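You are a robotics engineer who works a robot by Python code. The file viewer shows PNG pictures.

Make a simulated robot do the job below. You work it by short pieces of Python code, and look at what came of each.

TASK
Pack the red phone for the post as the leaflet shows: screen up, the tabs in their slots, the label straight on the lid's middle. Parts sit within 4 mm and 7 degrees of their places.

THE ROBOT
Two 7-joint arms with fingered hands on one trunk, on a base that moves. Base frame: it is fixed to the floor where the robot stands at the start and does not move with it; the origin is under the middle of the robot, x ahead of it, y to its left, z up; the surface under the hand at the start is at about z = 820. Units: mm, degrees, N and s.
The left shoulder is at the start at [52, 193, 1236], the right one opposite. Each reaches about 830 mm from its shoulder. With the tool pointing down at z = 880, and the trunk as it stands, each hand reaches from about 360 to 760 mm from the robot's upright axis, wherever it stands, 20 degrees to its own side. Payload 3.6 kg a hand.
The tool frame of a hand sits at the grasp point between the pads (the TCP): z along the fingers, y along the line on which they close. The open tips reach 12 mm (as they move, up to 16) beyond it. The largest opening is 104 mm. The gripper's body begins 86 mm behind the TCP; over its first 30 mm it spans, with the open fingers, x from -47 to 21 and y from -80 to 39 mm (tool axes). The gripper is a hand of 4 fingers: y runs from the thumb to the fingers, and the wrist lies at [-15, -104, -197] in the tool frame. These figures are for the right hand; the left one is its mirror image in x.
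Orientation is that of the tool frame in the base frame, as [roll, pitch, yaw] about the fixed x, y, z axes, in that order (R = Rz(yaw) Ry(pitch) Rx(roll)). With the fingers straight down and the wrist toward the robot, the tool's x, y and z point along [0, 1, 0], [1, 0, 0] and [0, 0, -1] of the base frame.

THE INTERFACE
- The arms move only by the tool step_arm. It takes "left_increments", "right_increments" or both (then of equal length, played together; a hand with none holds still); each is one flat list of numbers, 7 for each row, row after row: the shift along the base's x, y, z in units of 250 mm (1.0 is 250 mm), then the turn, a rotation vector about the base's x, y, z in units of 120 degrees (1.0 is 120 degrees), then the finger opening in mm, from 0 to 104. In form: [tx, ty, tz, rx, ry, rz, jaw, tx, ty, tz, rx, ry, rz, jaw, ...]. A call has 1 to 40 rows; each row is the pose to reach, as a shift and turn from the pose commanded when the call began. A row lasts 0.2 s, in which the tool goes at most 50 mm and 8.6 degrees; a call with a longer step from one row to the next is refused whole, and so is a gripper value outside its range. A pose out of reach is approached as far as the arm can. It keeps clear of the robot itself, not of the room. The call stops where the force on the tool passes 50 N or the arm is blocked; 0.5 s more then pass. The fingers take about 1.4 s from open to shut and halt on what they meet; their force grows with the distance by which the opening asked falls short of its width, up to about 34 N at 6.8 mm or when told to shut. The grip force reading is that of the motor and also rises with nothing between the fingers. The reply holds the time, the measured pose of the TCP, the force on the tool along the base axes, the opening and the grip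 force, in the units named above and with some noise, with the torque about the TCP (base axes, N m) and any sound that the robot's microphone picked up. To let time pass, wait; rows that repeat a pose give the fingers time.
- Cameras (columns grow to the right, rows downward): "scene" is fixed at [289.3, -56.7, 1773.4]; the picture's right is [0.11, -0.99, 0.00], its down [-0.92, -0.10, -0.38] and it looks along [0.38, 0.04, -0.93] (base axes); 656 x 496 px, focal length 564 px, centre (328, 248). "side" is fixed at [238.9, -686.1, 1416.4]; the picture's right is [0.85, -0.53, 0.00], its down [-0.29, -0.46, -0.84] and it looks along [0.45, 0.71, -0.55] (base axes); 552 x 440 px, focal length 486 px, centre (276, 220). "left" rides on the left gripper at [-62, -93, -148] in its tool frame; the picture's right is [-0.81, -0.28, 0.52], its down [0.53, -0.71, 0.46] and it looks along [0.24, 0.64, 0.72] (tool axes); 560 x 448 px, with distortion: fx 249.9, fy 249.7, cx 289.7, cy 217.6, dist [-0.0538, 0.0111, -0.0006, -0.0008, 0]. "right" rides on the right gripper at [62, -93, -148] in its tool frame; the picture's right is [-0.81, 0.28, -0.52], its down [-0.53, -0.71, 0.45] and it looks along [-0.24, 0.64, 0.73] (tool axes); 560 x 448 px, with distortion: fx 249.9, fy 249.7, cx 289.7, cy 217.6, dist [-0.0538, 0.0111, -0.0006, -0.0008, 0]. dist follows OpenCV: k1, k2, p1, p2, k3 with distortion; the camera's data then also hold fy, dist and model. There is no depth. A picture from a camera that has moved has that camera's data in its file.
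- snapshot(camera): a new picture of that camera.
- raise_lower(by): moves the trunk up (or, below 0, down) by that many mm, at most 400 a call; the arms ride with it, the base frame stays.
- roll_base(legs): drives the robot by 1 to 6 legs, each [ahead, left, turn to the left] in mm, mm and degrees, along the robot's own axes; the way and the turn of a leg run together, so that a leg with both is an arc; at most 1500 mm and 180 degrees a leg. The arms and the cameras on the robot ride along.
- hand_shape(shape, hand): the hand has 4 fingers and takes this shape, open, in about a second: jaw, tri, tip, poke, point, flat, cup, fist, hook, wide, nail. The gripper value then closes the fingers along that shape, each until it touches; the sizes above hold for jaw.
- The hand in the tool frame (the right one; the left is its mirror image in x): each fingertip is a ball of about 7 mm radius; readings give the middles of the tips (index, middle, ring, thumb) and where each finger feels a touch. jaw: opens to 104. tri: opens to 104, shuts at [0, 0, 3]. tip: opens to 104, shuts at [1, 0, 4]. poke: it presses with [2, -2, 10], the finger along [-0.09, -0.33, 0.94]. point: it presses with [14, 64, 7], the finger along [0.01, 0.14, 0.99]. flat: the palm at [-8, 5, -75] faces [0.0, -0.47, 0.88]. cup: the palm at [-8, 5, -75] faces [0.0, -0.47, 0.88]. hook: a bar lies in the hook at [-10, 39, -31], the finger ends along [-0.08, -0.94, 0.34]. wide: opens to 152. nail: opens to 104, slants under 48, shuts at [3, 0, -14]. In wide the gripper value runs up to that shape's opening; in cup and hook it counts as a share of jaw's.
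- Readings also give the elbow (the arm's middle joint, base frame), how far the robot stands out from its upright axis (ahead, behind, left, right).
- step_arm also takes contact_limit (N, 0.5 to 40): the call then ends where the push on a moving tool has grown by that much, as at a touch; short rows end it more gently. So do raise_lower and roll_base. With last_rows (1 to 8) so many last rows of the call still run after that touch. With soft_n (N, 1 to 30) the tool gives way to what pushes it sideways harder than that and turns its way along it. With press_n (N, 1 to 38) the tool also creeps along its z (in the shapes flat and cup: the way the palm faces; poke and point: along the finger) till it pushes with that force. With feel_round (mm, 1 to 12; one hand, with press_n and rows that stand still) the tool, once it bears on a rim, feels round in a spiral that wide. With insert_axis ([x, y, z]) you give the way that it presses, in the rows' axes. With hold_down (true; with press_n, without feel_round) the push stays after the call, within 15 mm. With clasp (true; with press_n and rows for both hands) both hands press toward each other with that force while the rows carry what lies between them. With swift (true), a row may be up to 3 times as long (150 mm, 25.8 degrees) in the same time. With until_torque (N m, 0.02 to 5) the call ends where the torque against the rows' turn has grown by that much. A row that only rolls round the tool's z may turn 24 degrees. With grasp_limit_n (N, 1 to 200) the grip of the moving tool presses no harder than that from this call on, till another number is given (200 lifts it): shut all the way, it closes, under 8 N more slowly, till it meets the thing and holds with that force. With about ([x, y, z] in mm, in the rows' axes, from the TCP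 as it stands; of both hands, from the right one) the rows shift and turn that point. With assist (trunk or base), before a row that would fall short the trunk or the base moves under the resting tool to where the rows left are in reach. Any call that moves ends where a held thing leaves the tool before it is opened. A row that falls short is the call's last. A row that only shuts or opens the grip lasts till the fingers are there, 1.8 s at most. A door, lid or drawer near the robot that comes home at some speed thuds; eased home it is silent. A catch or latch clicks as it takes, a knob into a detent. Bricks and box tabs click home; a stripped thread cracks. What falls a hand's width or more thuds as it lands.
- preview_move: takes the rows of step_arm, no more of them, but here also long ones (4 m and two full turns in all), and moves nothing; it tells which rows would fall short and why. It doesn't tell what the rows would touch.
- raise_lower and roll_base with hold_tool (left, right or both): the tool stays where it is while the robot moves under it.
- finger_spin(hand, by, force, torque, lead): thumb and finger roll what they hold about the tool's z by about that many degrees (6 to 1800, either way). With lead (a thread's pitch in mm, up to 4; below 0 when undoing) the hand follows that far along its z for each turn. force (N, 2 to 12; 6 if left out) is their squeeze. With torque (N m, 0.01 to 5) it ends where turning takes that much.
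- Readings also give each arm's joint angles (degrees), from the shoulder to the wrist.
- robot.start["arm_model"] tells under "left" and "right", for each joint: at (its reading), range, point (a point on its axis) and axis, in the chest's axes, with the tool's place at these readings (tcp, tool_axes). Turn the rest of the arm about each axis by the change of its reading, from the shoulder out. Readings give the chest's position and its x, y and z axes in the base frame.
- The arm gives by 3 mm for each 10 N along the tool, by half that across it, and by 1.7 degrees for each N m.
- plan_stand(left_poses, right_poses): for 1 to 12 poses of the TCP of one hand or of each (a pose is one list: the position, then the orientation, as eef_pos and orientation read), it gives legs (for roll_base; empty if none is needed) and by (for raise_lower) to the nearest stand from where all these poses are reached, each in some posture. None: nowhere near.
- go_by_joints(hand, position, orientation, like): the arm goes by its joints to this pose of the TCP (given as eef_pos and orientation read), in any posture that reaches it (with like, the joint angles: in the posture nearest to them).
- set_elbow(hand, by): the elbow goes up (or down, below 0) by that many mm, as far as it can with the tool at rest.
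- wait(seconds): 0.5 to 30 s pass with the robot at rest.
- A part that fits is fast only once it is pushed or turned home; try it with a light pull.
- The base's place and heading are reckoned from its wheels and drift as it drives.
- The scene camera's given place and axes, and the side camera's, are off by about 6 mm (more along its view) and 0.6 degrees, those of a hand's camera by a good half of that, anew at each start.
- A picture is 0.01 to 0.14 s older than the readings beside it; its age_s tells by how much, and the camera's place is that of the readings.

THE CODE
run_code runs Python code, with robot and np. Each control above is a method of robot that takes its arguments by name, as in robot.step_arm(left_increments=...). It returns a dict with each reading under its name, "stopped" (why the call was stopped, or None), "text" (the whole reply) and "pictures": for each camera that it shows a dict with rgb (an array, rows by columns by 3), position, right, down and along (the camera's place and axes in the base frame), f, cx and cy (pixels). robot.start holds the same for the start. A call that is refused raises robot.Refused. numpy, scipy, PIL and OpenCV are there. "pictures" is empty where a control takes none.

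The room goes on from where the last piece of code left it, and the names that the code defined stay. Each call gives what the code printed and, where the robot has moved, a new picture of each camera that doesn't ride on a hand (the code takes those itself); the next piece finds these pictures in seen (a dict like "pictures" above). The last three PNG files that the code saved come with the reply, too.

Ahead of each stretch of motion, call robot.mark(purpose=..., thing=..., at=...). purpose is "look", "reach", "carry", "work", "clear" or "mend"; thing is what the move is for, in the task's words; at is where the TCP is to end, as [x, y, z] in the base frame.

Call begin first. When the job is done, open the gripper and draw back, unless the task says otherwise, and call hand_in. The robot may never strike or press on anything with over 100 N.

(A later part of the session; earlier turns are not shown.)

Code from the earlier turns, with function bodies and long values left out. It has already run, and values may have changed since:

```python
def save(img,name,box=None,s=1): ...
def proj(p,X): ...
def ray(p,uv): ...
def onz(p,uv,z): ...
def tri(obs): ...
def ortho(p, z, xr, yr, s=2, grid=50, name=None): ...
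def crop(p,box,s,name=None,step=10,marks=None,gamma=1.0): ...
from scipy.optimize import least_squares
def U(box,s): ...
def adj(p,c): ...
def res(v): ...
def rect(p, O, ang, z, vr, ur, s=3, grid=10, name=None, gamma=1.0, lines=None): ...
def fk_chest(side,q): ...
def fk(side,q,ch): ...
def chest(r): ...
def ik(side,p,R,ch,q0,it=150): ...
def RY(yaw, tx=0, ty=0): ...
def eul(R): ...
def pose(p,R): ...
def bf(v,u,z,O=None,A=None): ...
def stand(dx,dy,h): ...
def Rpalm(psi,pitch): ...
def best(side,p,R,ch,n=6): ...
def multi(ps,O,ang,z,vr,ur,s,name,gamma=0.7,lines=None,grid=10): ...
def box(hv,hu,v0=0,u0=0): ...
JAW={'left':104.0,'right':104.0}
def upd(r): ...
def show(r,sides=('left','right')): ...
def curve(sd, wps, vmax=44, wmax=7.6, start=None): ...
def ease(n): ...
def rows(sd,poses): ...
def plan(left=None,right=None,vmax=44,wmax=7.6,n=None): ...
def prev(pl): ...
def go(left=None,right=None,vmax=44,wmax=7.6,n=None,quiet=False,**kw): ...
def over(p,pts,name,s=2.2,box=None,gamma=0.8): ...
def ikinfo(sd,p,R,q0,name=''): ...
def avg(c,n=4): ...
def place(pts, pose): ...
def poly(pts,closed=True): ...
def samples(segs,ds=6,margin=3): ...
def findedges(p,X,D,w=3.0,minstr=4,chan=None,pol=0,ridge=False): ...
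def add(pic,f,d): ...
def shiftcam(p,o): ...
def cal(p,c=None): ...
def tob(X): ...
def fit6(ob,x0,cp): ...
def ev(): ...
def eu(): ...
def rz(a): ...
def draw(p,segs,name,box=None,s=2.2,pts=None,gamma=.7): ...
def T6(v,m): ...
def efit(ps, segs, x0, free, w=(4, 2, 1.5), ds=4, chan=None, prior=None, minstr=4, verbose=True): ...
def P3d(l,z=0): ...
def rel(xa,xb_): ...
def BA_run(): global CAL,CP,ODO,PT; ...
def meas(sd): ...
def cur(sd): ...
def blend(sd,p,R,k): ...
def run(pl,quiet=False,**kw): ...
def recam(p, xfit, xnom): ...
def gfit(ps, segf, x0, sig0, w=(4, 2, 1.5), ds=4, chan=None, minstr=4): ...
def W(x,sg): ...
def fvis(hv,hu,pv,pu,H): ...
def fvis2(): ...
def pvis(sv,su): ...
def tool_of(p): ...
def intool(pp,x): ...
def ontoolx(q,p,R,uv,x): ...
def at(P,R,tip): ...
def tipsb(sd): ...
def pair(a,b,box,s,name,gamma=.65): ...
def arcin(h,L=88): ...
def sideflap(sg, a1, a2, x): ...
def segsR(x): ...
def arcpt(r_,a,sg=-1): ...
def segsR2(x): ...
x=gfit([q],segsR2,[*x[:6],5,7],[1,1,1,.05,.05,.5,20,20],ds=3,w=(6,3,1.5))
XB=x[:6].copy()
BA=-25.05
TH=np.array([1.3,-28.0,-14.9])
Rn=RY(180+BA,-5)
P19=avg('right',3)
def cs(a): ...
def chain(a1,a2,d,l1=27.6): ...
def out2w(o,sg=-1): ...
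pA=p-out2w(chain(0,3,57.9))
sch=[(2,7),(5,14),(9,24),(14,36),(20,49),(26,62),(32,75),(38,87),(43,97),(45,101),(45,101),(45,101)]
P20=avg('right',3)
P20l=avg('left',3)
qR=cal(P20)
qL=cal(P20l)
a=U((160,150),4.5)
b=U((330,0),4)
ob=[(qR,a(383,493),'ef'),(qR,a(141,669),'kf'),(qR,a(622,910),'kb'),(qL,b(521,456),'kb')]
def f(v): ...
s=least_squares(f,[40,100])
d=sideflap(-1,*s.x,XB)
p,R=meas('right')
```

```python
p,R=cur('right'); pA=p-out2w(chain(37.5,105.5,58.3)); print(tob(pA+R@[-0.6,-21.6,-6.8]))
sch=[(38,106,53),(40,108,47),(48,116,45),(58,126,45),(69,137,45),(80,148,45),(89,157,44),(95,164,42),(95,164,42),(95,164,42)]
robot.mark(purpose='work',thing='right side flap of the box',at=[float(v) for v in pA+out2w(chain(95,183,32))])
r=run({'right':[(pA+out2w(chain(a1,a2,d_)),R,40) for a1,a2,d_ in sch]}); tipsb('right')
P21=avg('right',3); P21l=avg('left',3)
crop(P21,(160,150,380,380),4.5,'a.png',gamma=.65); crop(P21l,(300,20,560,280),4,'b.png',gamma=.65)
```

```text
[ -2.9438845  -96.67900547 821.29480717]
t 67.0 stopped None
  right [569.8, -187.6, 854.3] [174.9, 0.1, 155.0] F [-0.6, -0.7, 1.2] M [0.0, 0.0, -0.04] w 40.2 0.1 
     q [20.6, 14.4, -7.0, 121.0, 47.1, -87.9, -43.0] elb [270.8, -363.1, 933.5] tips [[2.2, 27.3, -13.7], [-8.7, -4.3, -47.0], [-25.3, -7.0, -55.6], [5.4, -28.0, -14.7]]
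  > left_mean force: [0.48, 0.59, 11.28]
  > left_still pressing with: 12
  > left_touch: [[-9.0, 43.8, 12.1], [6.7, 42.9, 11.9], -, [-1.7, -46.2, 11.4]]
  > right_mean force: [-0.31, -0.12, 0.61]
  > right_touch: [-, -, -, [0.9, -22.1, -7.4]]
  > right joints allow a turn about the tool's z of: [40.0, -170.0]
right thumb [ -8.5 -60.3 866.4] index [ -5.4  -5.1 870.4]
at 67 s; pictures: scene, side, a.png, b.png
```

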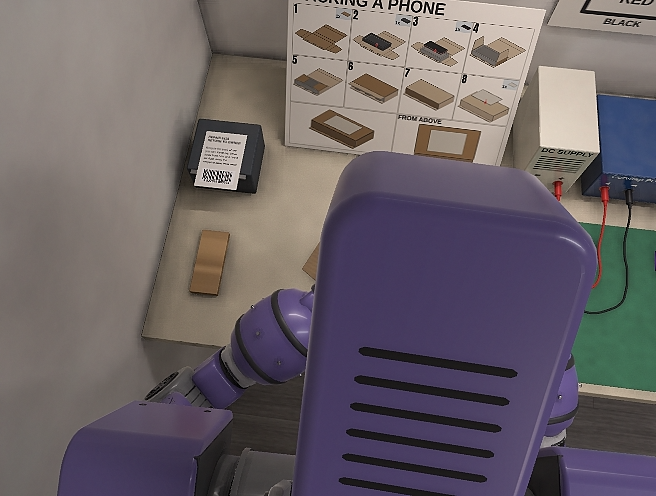

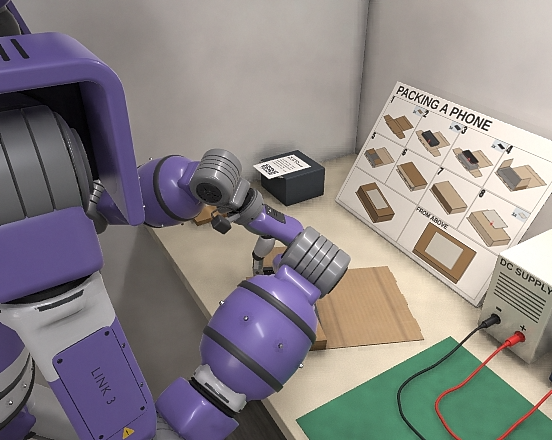

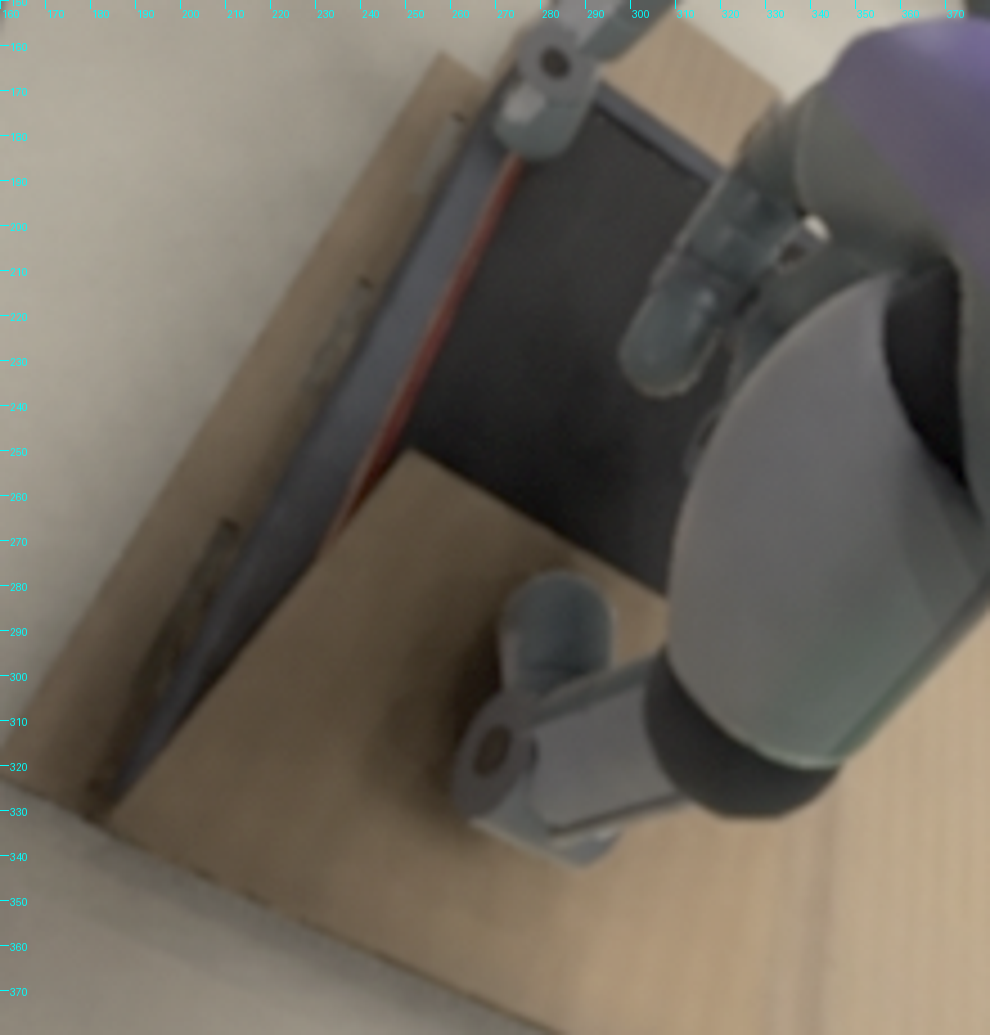

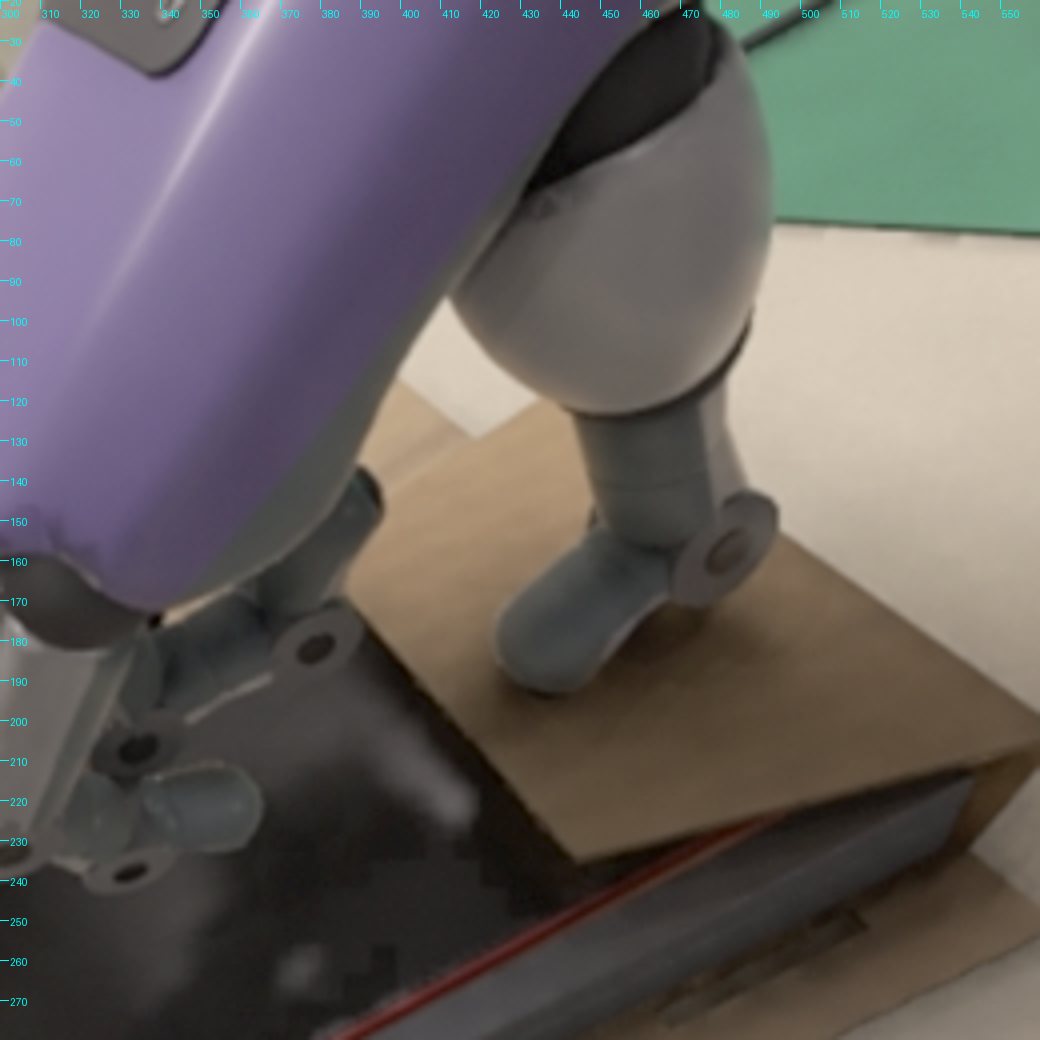

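```python
qR=cal(P21); qL=cal(P21l)
a=U((160,150),4.5); b=U((300,20),4)
ob=[(qR,a(409,448),'ef'),(qR,a(98,828),'kf'),(qL,b(580,861),'ef'),(qL,b(545,393),'kb')]
s=least_squares(f,[80,160]); print(s.x,s.fun.round(1))
d=sideflap(-1,*s.x,XB); print({k:tob(v).round(1) for k,v in d.items()})
p,R=meas('right'); print('touch',tob(p+R@[0.9,-22.1,-7.4]))
```

```text
[ 75.82562451 165.08635259] [-1.1  0.7 -0.1 -0.8 -2.9 -1.7  2.3 -1. ]
{'hf': array([-49.8, -95.2, 820.2]), 'hb': array([ 49.6, -95.2, 820.2]), 'kf': array([ -49.8, -102. ,  847. ]), 'kb': array([  49.6, -102. ,  846.9]), 'ef': array([-37.6, -43.6, 862.5]), 'eb': array([ 37.4, -43.6, 862.5])}
touch [ -4.0373071  -53.72480989 859.70456089]
at 67 s; pictures: none, as the robot has not moved
```

```python
THo=np.array([0.1,-58.3,2.1]); IXo=np.array([1.6,58.3,2.9])
R20=RY(180+BA,-20); R12=RY(180+BA,-12)
p,R=cur('right'); print(tob(p))
robot.mark(purpose='work',thing='right side wall of the box',at=[float(v) for v in at(bf(-3,-99,843),R20,THo)])
r=go(right=[(bf(-3,-48,885),R12,55),(bf(-3,-72,893),R20,104),(at(bf(-3,-128,850),R20,THo),R20,104),(at(bf(-3,-123,842.5),R20,THo),R20,104)],vmax=20); tipsb('right')
P22=avg('right',3); P22l=avg('left',3)
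crop(P22,(160,150,380,400),4.5,'a.png',gamma=.65); crop(P22l,(300,20,560,280),4,'b.png',gamma=.65)
```

```text
[ -3.40809578 -31.49092623 855.02868728]
t 69.0 stopped None
  right [552.9, -221.2, 863.0] [160.0, 0.0, 154.9] F [-0.5, 0.0, -0.2] M [0.05, 0.01, -0.02] w 97.2 0.0 
     q [10.7, 15.1, 7.5, 121.0, 66.5, -81.1, -57.5] elb [217.6, -374.5, 936.6] tips [[0.3, 57.3, 3.0], [-8.7, -4.3, -47.0], [-25.3, -7.0, -55.6], [-0.4, -59.8, 1.5]]
  > left_still pressing with: 12
  > left_touch: [[-9.1, 43.7, 12.0], [7.6, 43.0, 12.1], -, [-2.4, -45.9, 11.5]]
  > right joints allow a turn about the tool's z of: [40.0, -240.0]
right thumb [  -3.9 -124.3  841.1] index [ -4.5 -13.8 879.8]
at 73 s; pictures: scene, side, a.png, b.png
```

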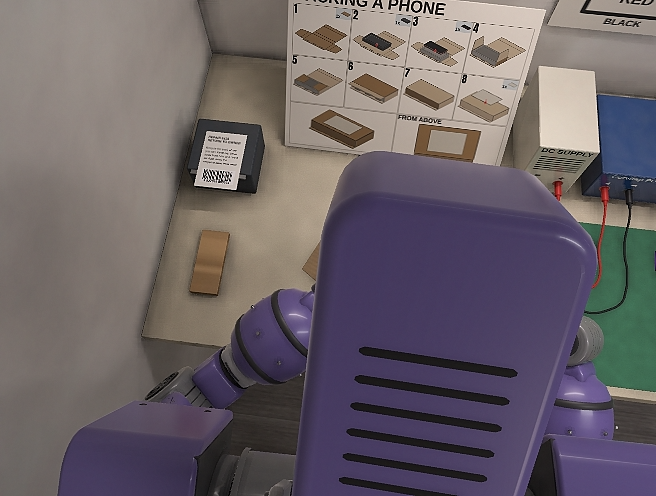

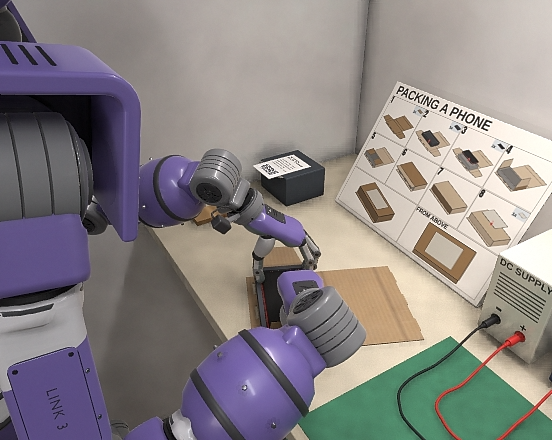

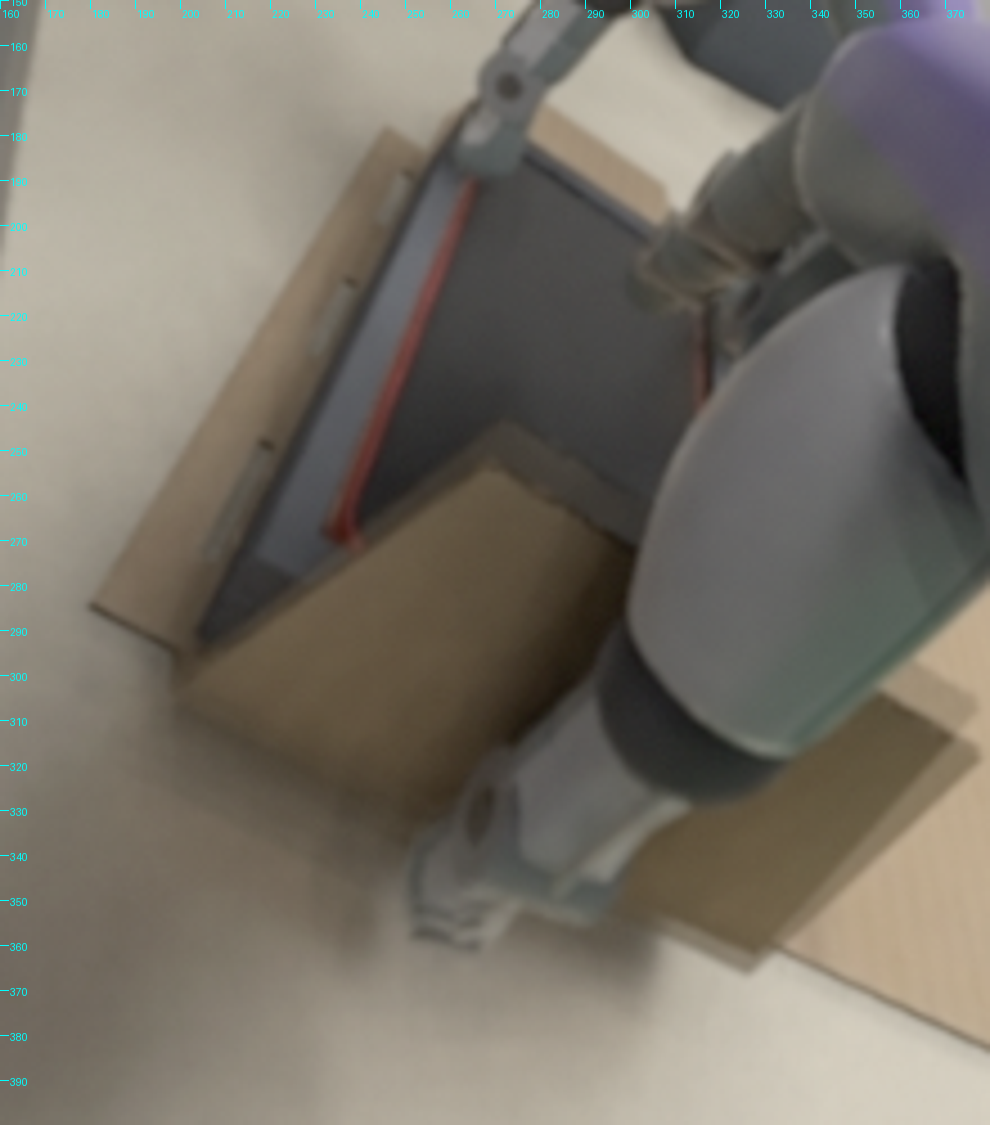

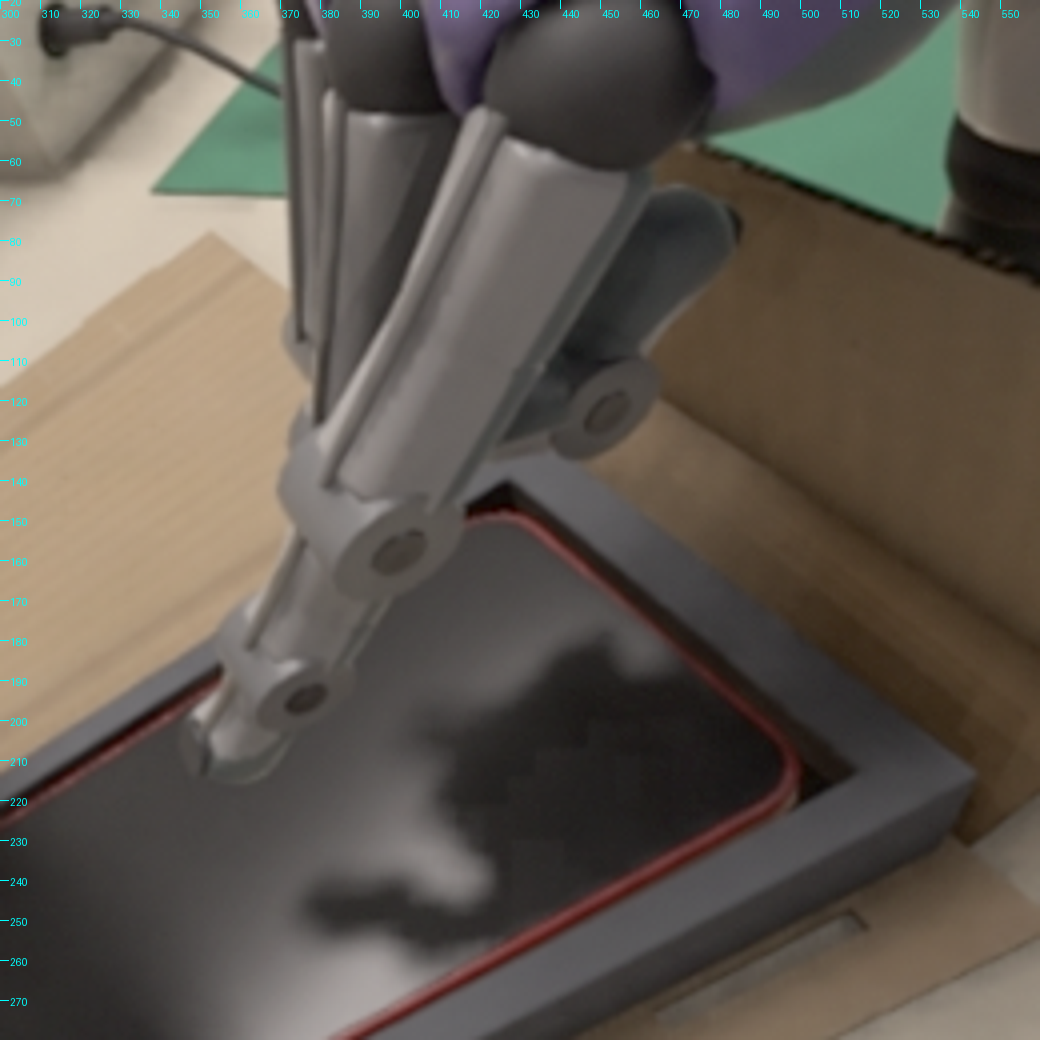

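```python
P23=avg('right',1); P23l=avg('left',1)
crop(P23,(160,200,400,400),4.5,'a.png',gamma=.65); crop(P23l,(380,20,560,280),4,'b.png',gamma=.65)
r=robot.snapshot(camera='right'); print(r['text'])
```

```text
taken
at 77 s; pictures: a.png, b.png
```

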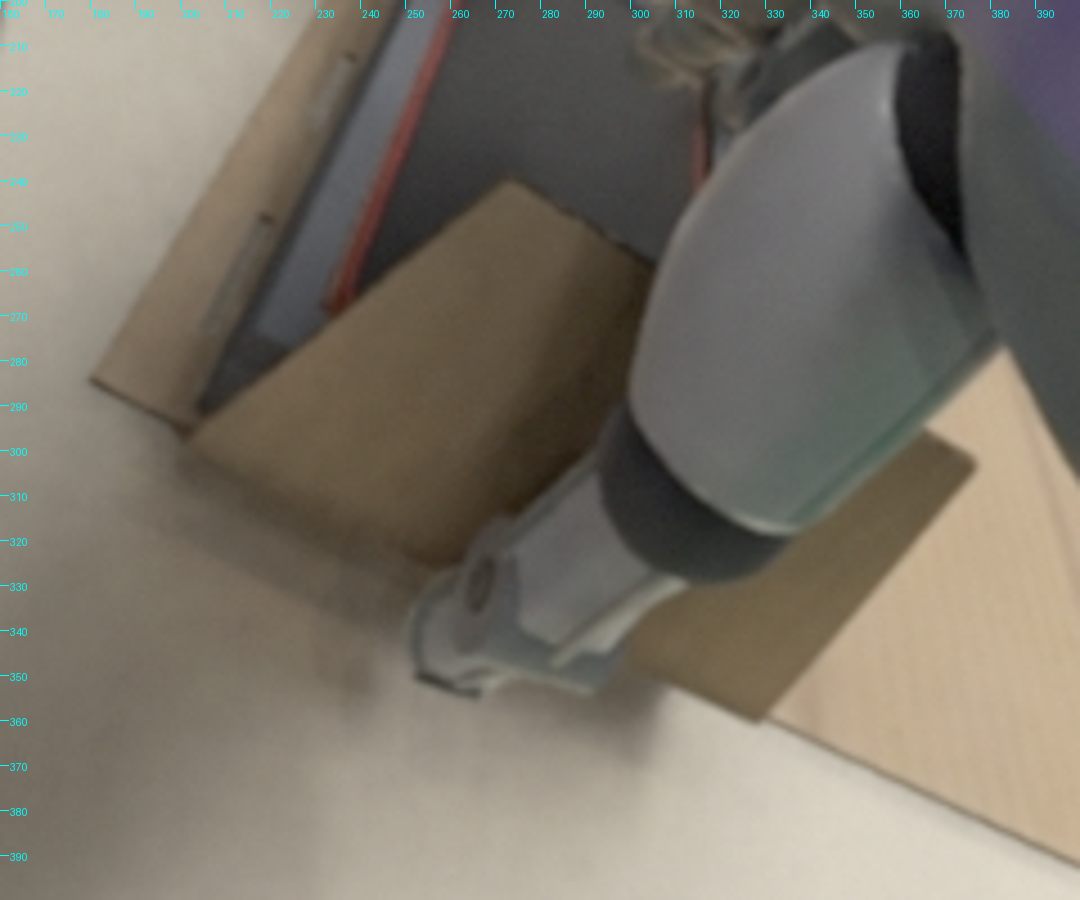

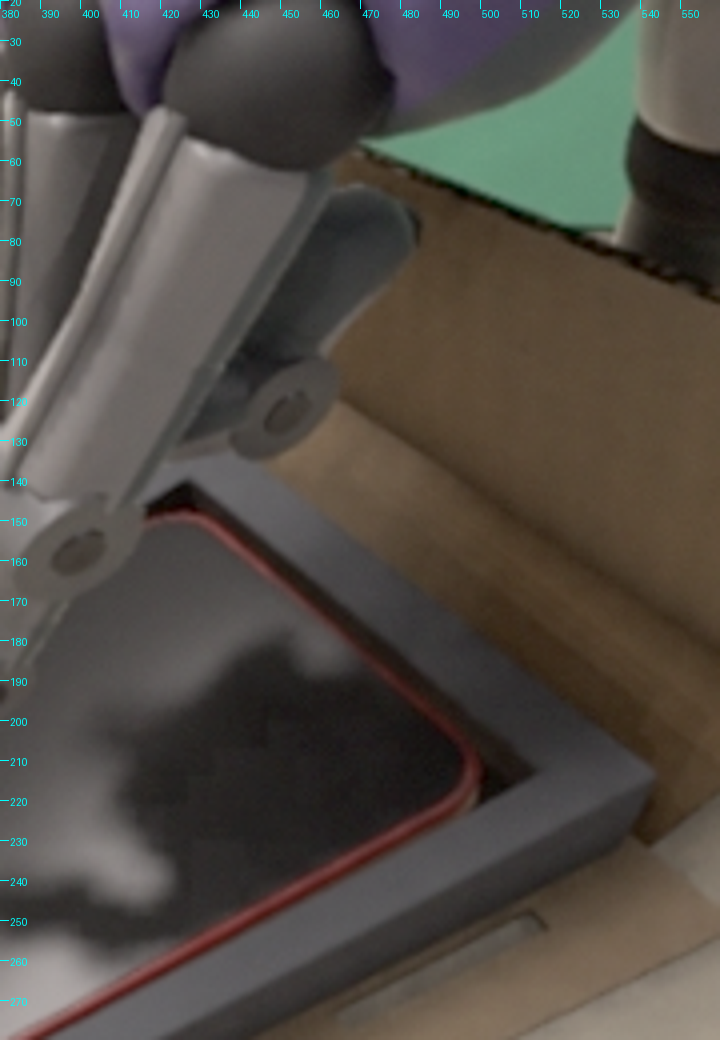

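```python
r=upd(robot.wait(seconds=0.5)); show(r); tipsb('right')
P23=avg('right',1); qR=cal(P23)
a=U((160,200),4.5)
ob=[(qR,a(510,178),'ef'),(qR,a(181,447),'kf'),(qR,a(976,465),'eb'),(qR,a(757,723),'kb')]
s=least_squares(f,[50,100]); print(s.x,s.fun.round(1))
d=sideflap(-1,*s.x,XB); print({k:tob(v).round(1) for k,v in d.items()})
crop(P23,(160,200,400,400),4.5,'a.png',gamma=.65,marks=proj(qR,np.array(list(d.values()))))
```

```text
t 79.7 stopped None
  left [609.6, -116.6, 857.1] [179.7, 0.1, 64.9] F [0.5, 0.5, 12.4] M [0.01, 0.1, -0.01] w 71.0 0.5 
     q [38.8, 15.5, -46.1, 117.2, 8.0, -83.3, 27.3] elb [356.5, 157.8, 953.4] tips [[-5.1, 40.4, 4.9], [10.3, 43.0, 3.6], [27.1, 44.0, 0.7], [1.1, -40.8, 2.6]]
  right [552.9, -221.4, 863.3] [160.0, 0.1, 154.9] F [0.3, -0.4, 0.1] M [-0.03, 0.0, 0.01] w 91.5 0.1 
     q [10.7, 15.2, 7.5, 121.1, 66.5, -81.1, -57.5] elb [217.6, -374.5, 936.6] tips [[0.3, 57.3, 3.0], [-8.7, -4.3, -47.0], [-25.3, -7.0, -55.6], [0.5, -56.0, 0.8]]
  > left_mean force: [0.29, 0.91, 11.55]
  > left_still pressing with: 12
  > left_touch: [[-9.1, 44.4, 11.8], [7.1, 43.6, 12.1], -, [-1.6, -45.4, 11.1]]
  > right_mean force: [-0.11, -1.01, -0.27]
  > right_touch: [-, -, -, [1.2, -48.5, 3.8]]
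right thumb [  -4.7 -121.2  843.4] index [ -4.4 -14.  880.1]
[47.57730411 96.66772412] [ 0.  -0.4 -0.4 -0.3  1.4 -0.2  0.5  1.6]
{'hf': array([-49.8, -95.2, 820.2]), 'hb': array([ 49.6, -95.2, 820.2]), 'kf': array([ -49.8, -113.8,  840.6]), 'kb': array([  49.6, -113.8,  840.6]), 'ef': array([ -37.6, -106.8,  900.6]), 'eb': array([  37.4, -106.8,  900.6])}
at 81 s; pictures: scene, side, a.png
```

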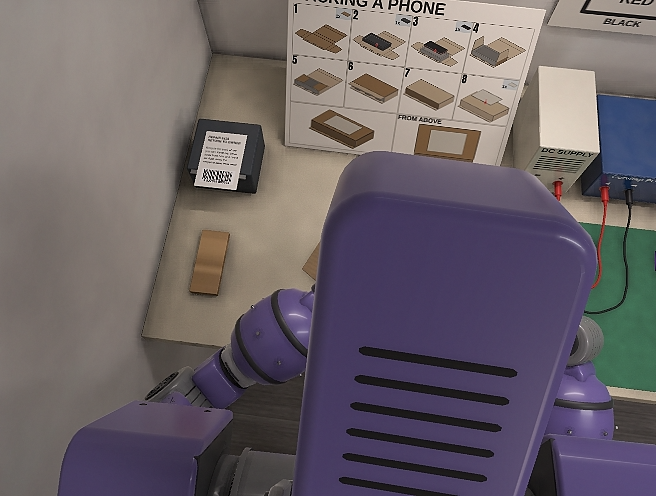

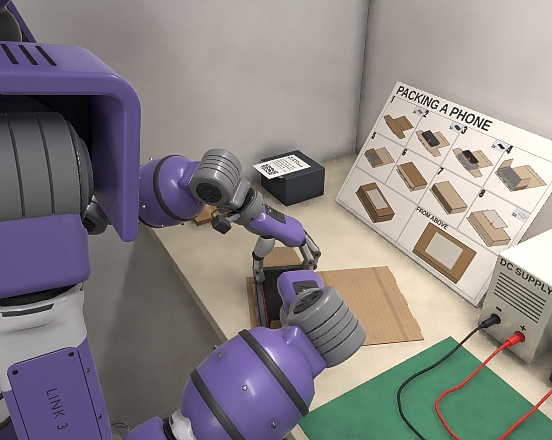

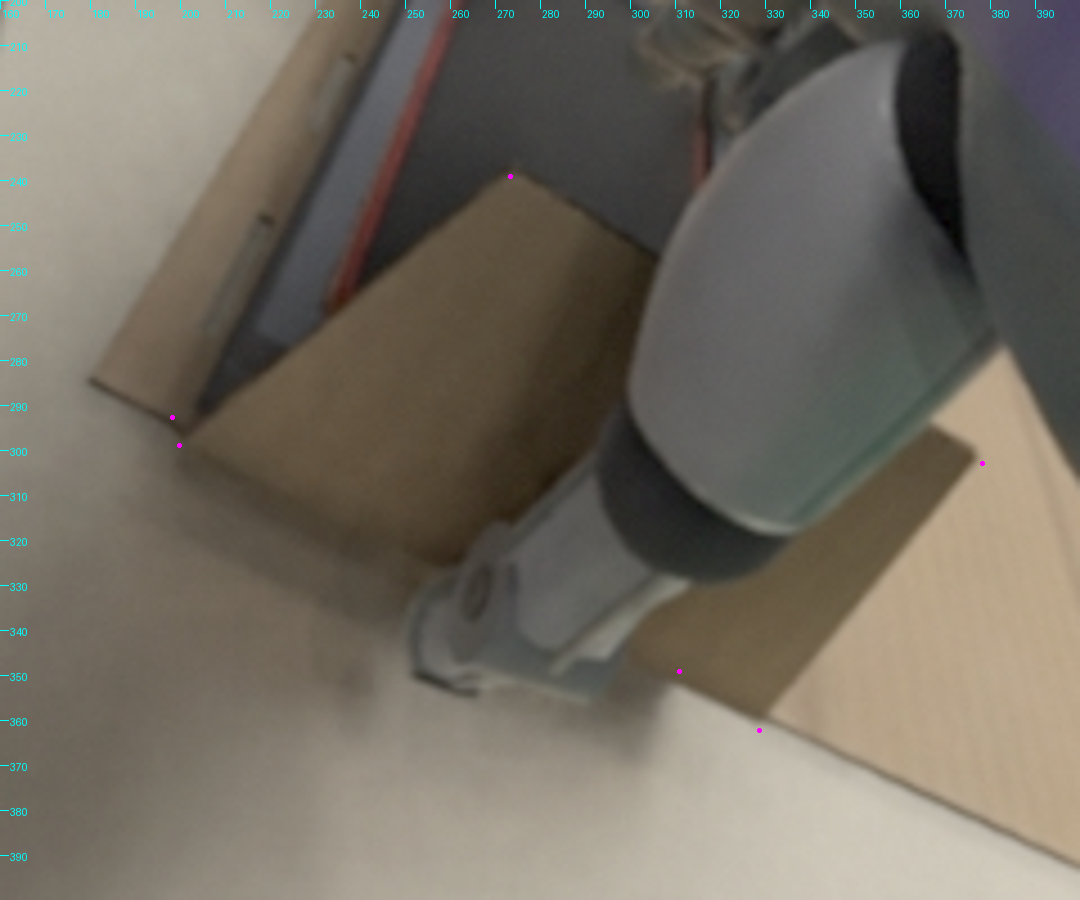

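```python
r=upd(robot.hand_shape(shape='jaw',hand='right')); JAW['right']=104; show(r,['right']); tipsb('right')
r=run({'right':[(at(bf(-3,u_,z_),R20,THo),R20,104) for u_,z_ in ((-119,842),(-114,842.5),(-109,843),(-105,843.5),(-101.5,843.5),(-99,843.5),(-97.5,843.5))]},contact_limit=6); tipsb('right')
P24=avg('right',1); P24l=avg('left',1)
crop(P24,(160,150,400,400),4.5,'a.png',gamma=.65); crop(P24l,(300,20,560,280),4,'b.png',gamma=.65)
```

```text
t 83.6 stopped None
  right [552.9, -221.2, 863.2] [160.0, 0.0, 154.9] F [-1.2, -0.6, -0.7] M [0.01, -0.02, 0.01] w 93.9 0.1 
     q [10.7, 15.1, 7.4, 121.1, 66.5, -81.1, -57.5] elb [217.6, -374.5, 936.6] tips [[6.0, 58.6, 2.7], [-9.4, 51.0, 3.9], [-27.7, 49.8, 1.5], [0.2, -60.2, 1.5]]
  > left_still pressing with: 12
  > left_touch: [[-8.7, 44.4, 12.1], [7.3, 43.4, 11.9], -, [-2.3, -44.8, 11.0]]
right thumb [  -4.5 -124.7  841.2] index [-10.2 -12.7 880.7]
t 85.9 stopped None
  right [565.6, -199.6, 867.1] [160.4, 0.1, 154.9] F [-3.0, -5.1, 0.6] M [-0.12, 0.05, -0.02] w 96.4 0.0 
     q [13.5, 13.0, 4.3, 120.6, 62.6, -81.3, -55.2] elb [233.5, -361.9, 929.3] tips [[6.0, 58.6, 2.7], [-11.1, 58.7, 4.2], [-27.1, 59.7, -0.7], [0.1, -58.9, 1.7]]
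  > left_still pressing with: 12
  > left_touch: [[-9.2, 43.6, 11.9], [6.9, 43.2, 12.6], -, [-1.9, -46.5, 11.6]]
  > right_touch: [-, -, -, [0.0, -53.5, 2.7]]
  > right joints allow a turn about the tool's z of: [30.0, -250.0]
right thumb [ -2.  -98.6 845.7] index [ -7.9  12.4 884.2]
at 88 s; pictures: scene, side, a.png, b.png
```

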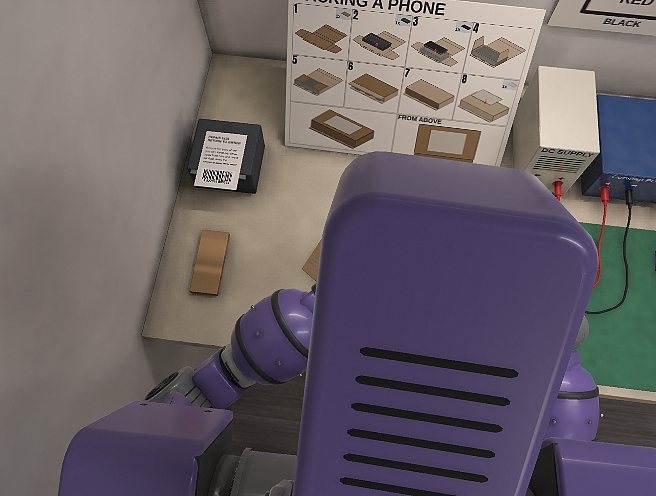

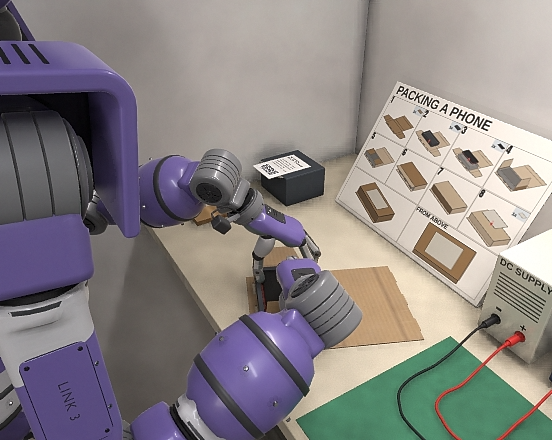

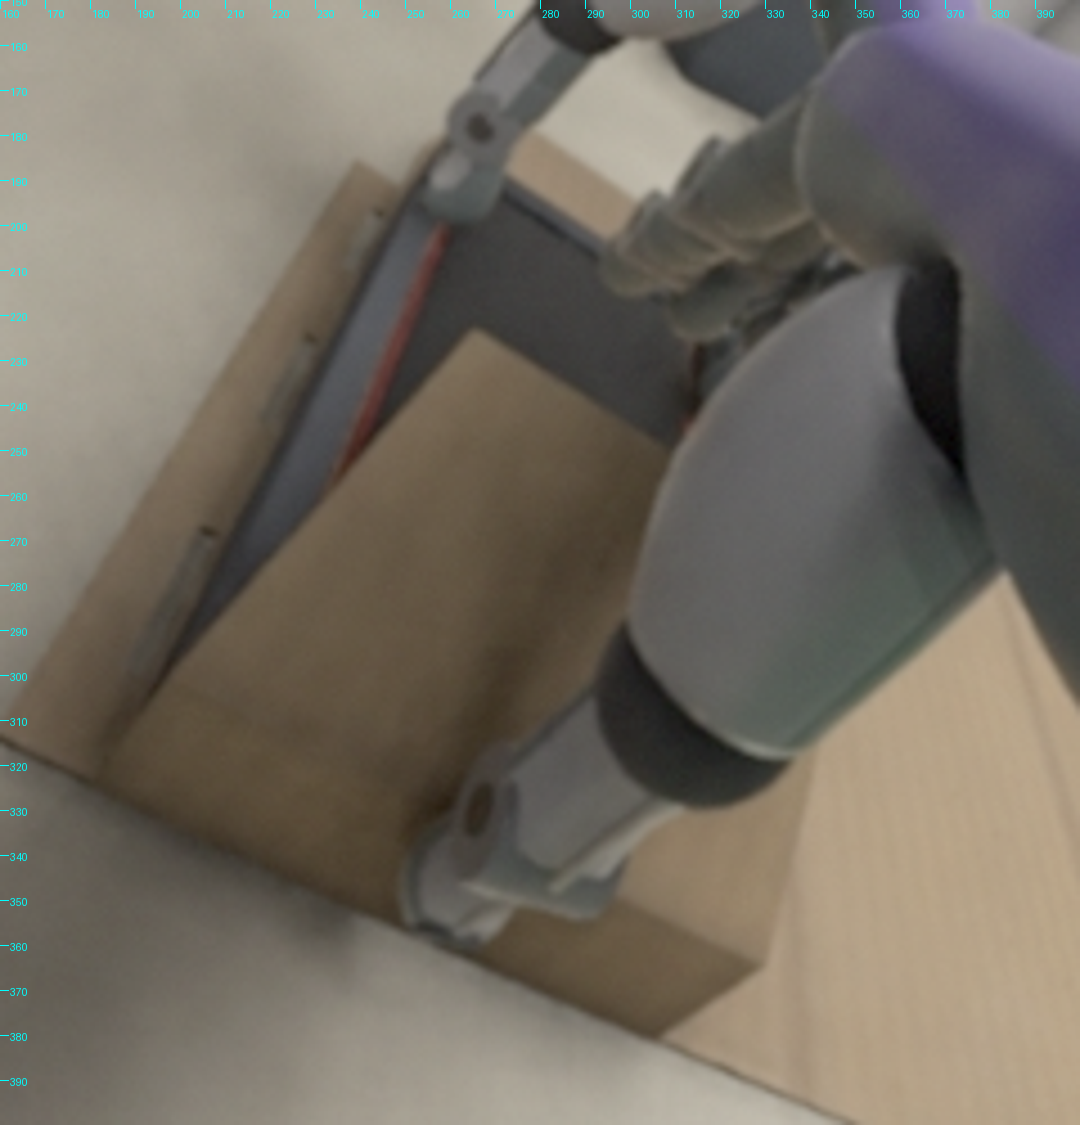

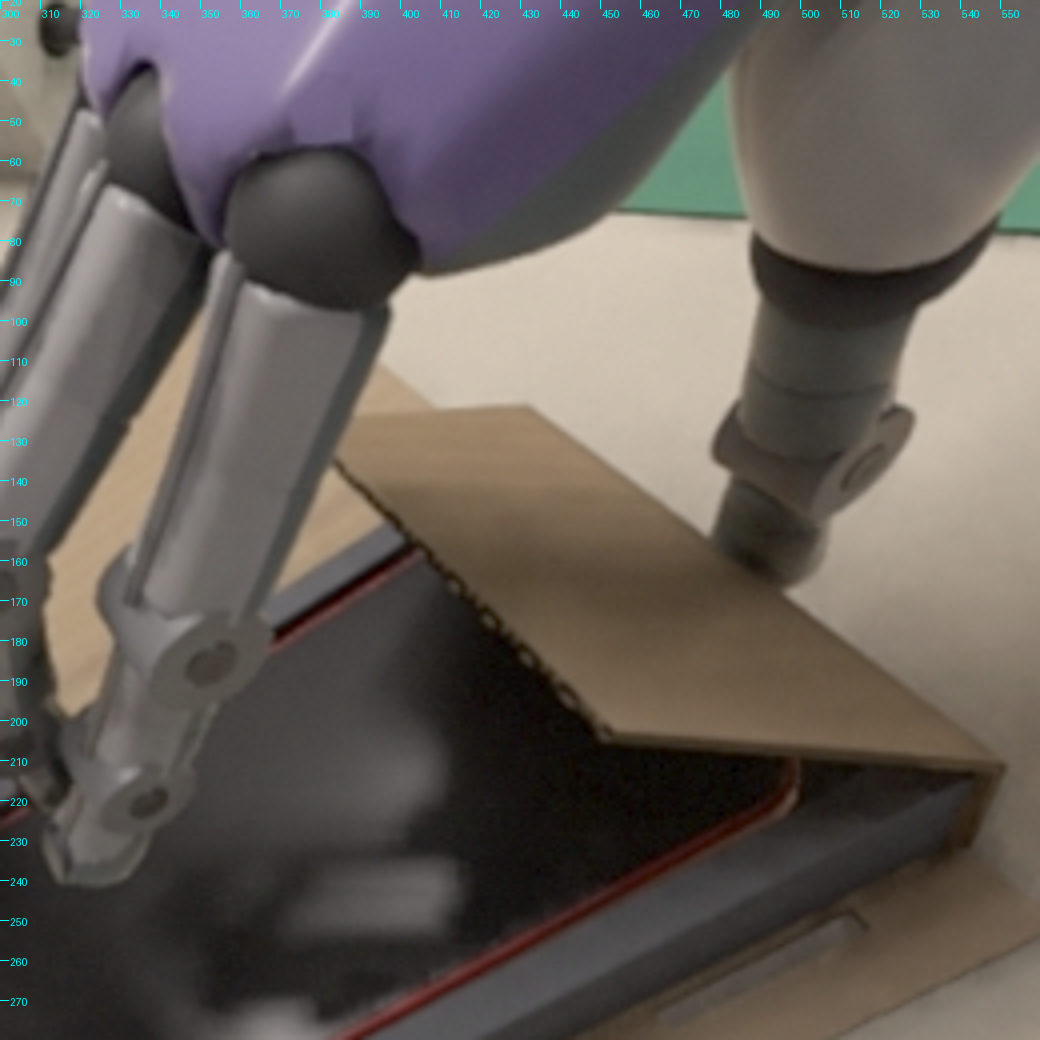

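```python
qR=cal(P24); qL=cal(P24l)
a=U((160,150),4.5); b=U((300,20),4)
ob=[(qR,a(476,327),'ef'),(qR,a(765,965),'kb'),(qR,a(657,1036),'hb'),(qL,b(603,736),'ef'),(qL,b(528,405),'kb'),(qL,b(1005,765),'kf'),(qL,b(968,845),'hf')]
def f2(v):
    X=XB.copy(); X[[0,1,5]]=v[2:]
    d=sideflap(-1,v[0],v[1],X); return np.concatenate([proj(q,d[k])-uv for q,uv,k in ob])
s=least_squares(f2,[90,140,*XB[[0,1,5]]]); print(s.x,s.fun.round(1))
```

```text
[  92.7507614   137.82837218  584.77930426 -160.27325951  -24.61015644] [-1.8  2.2 -0.4  1.6 -1.1  1.8  1.3  0.3 -2.7  1.5 -0.9  0.4 -1.2  1.1]
at 88 s; pictures: none, as the robot has not moved
```

```python
def thumb_jaw(w): return np.array([0.1,-(w/2+7),2.4])
robot.mark(purpose='work',thing='right side flap of the box',at=[float(v) for v in at(bf(-3,-55,855),R20,thumb_jaw(44))])
r=go(right=[(at(bf(-3,-119,853),R20,THo),R20,104),(at(bf(-3,-119,882),R20,thumb_jaw(64)),R20,64)],vmax=15); tipsb('right')
P25=avg('right',1); P25l=avg('left',1)
crop(P25,(160,150,400,400),4.5,'a.png',gamma=.65); crop(P25l,(380,20,560,280),4,'b.png',gamma=.65)
```

```text
t 90.0 stopped None
  right [548.3, -233.3, 898.2] [160.1, 0.0, 154.9] F [-0.8, 0.8, -0.2] M [0.01, -0.02, 0.0] w 67.1 12.5 
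     q [11.6, 17.4, 10.5, 126.0, 69.5, -84.9, -52.4] elb [221.2, -390.0, 941.5] tips [[6.1, 41.7, 3.9], [-11.5, 41.1, 4.2], [-26.7, 40.5, 0.5], [-0.1, -41.9, 2.8]]
  > left_still pressing with: 12
  > left_touch: [[-8.5, 44.8, 11.7], [7.6, 43.0, 12.0], -, [-1.6, -45.9, 10.9]]
  > right joints allow a turn about the tool's z of: [40.0, -240.0]
right thumb [  -3.2 -120.   881.3] index [ -9.3 -41.  908.7]
at 90 s; pictures: scene, side, a.png, b.png
```

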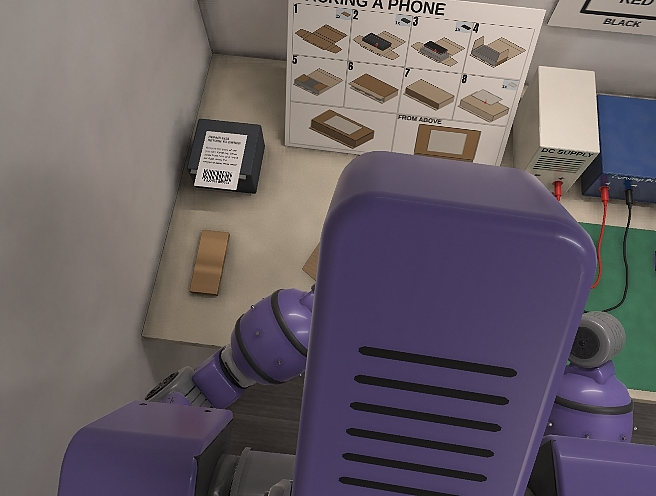

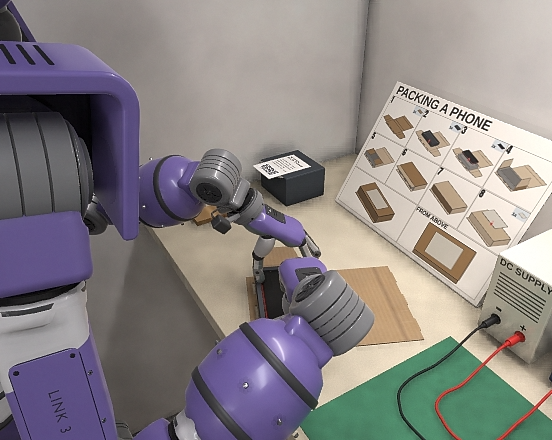

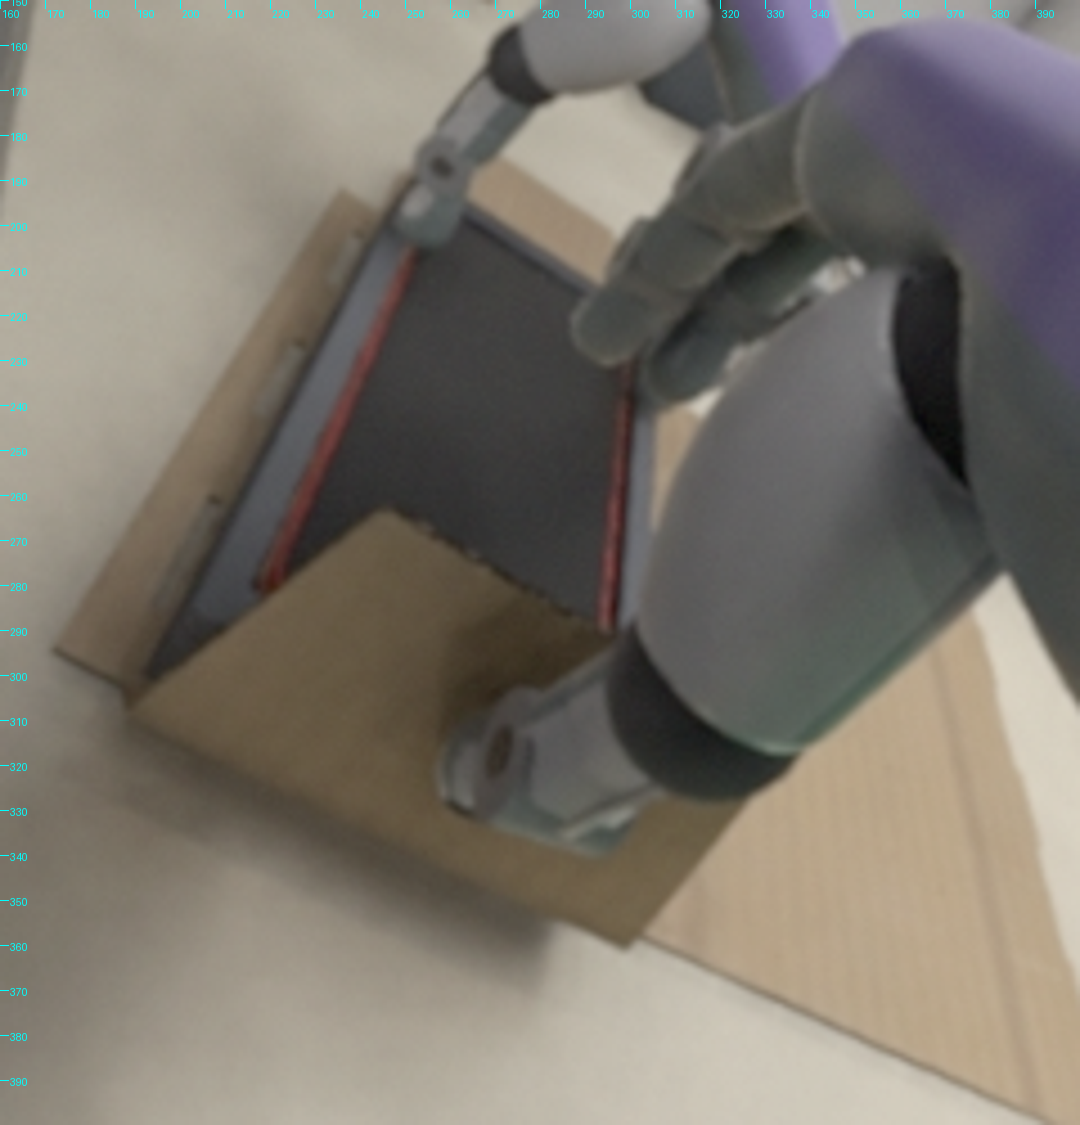

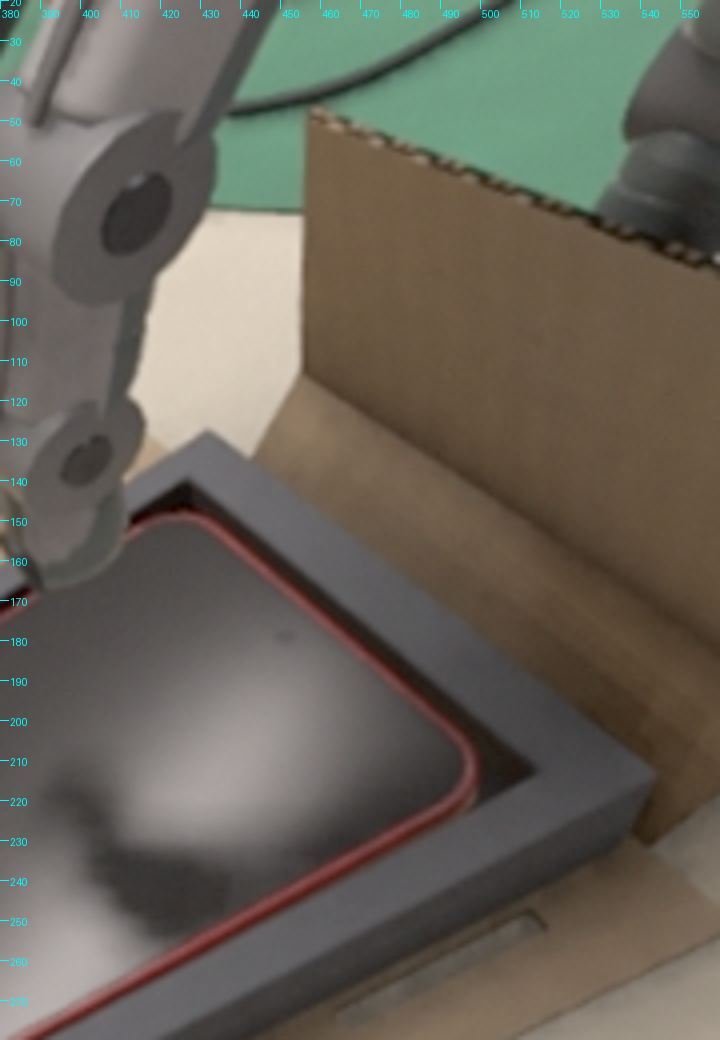

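```python
qR=cal(P25); qL=cal(P25l)
a=U((160,150),4.5); b=U((380,20),4)
ob=[(qR,a(386,506),'ef'),(qR,a(629,950),'kb'),(qR,a(124,714),'kf'),(qL,b(309,110),'eb'),(qL,b(302,372),'kb'),(qL,b(650,845),'hf')]
s=least_squares(f2,[55,100,*XB[[0,1,5]]]); print(s.x,s.fun.round(1))
P26l=avg('left',1); print(np.abs(P26l['rgb'].astype(float)-P25l['rgb'])[30:130,440:520].mean())
```

```text
[  53.96942931   94.41914521  584.70757831 -162.0437883   -25.55737194] [-0.2  0.4  0.5  1.8  0.2 -0.5 -0.6 -0.4 -1.1 -0.   0.8  1.7]
4.562333333333333
at 90 s; pictures: none, as the robot has not moved
```

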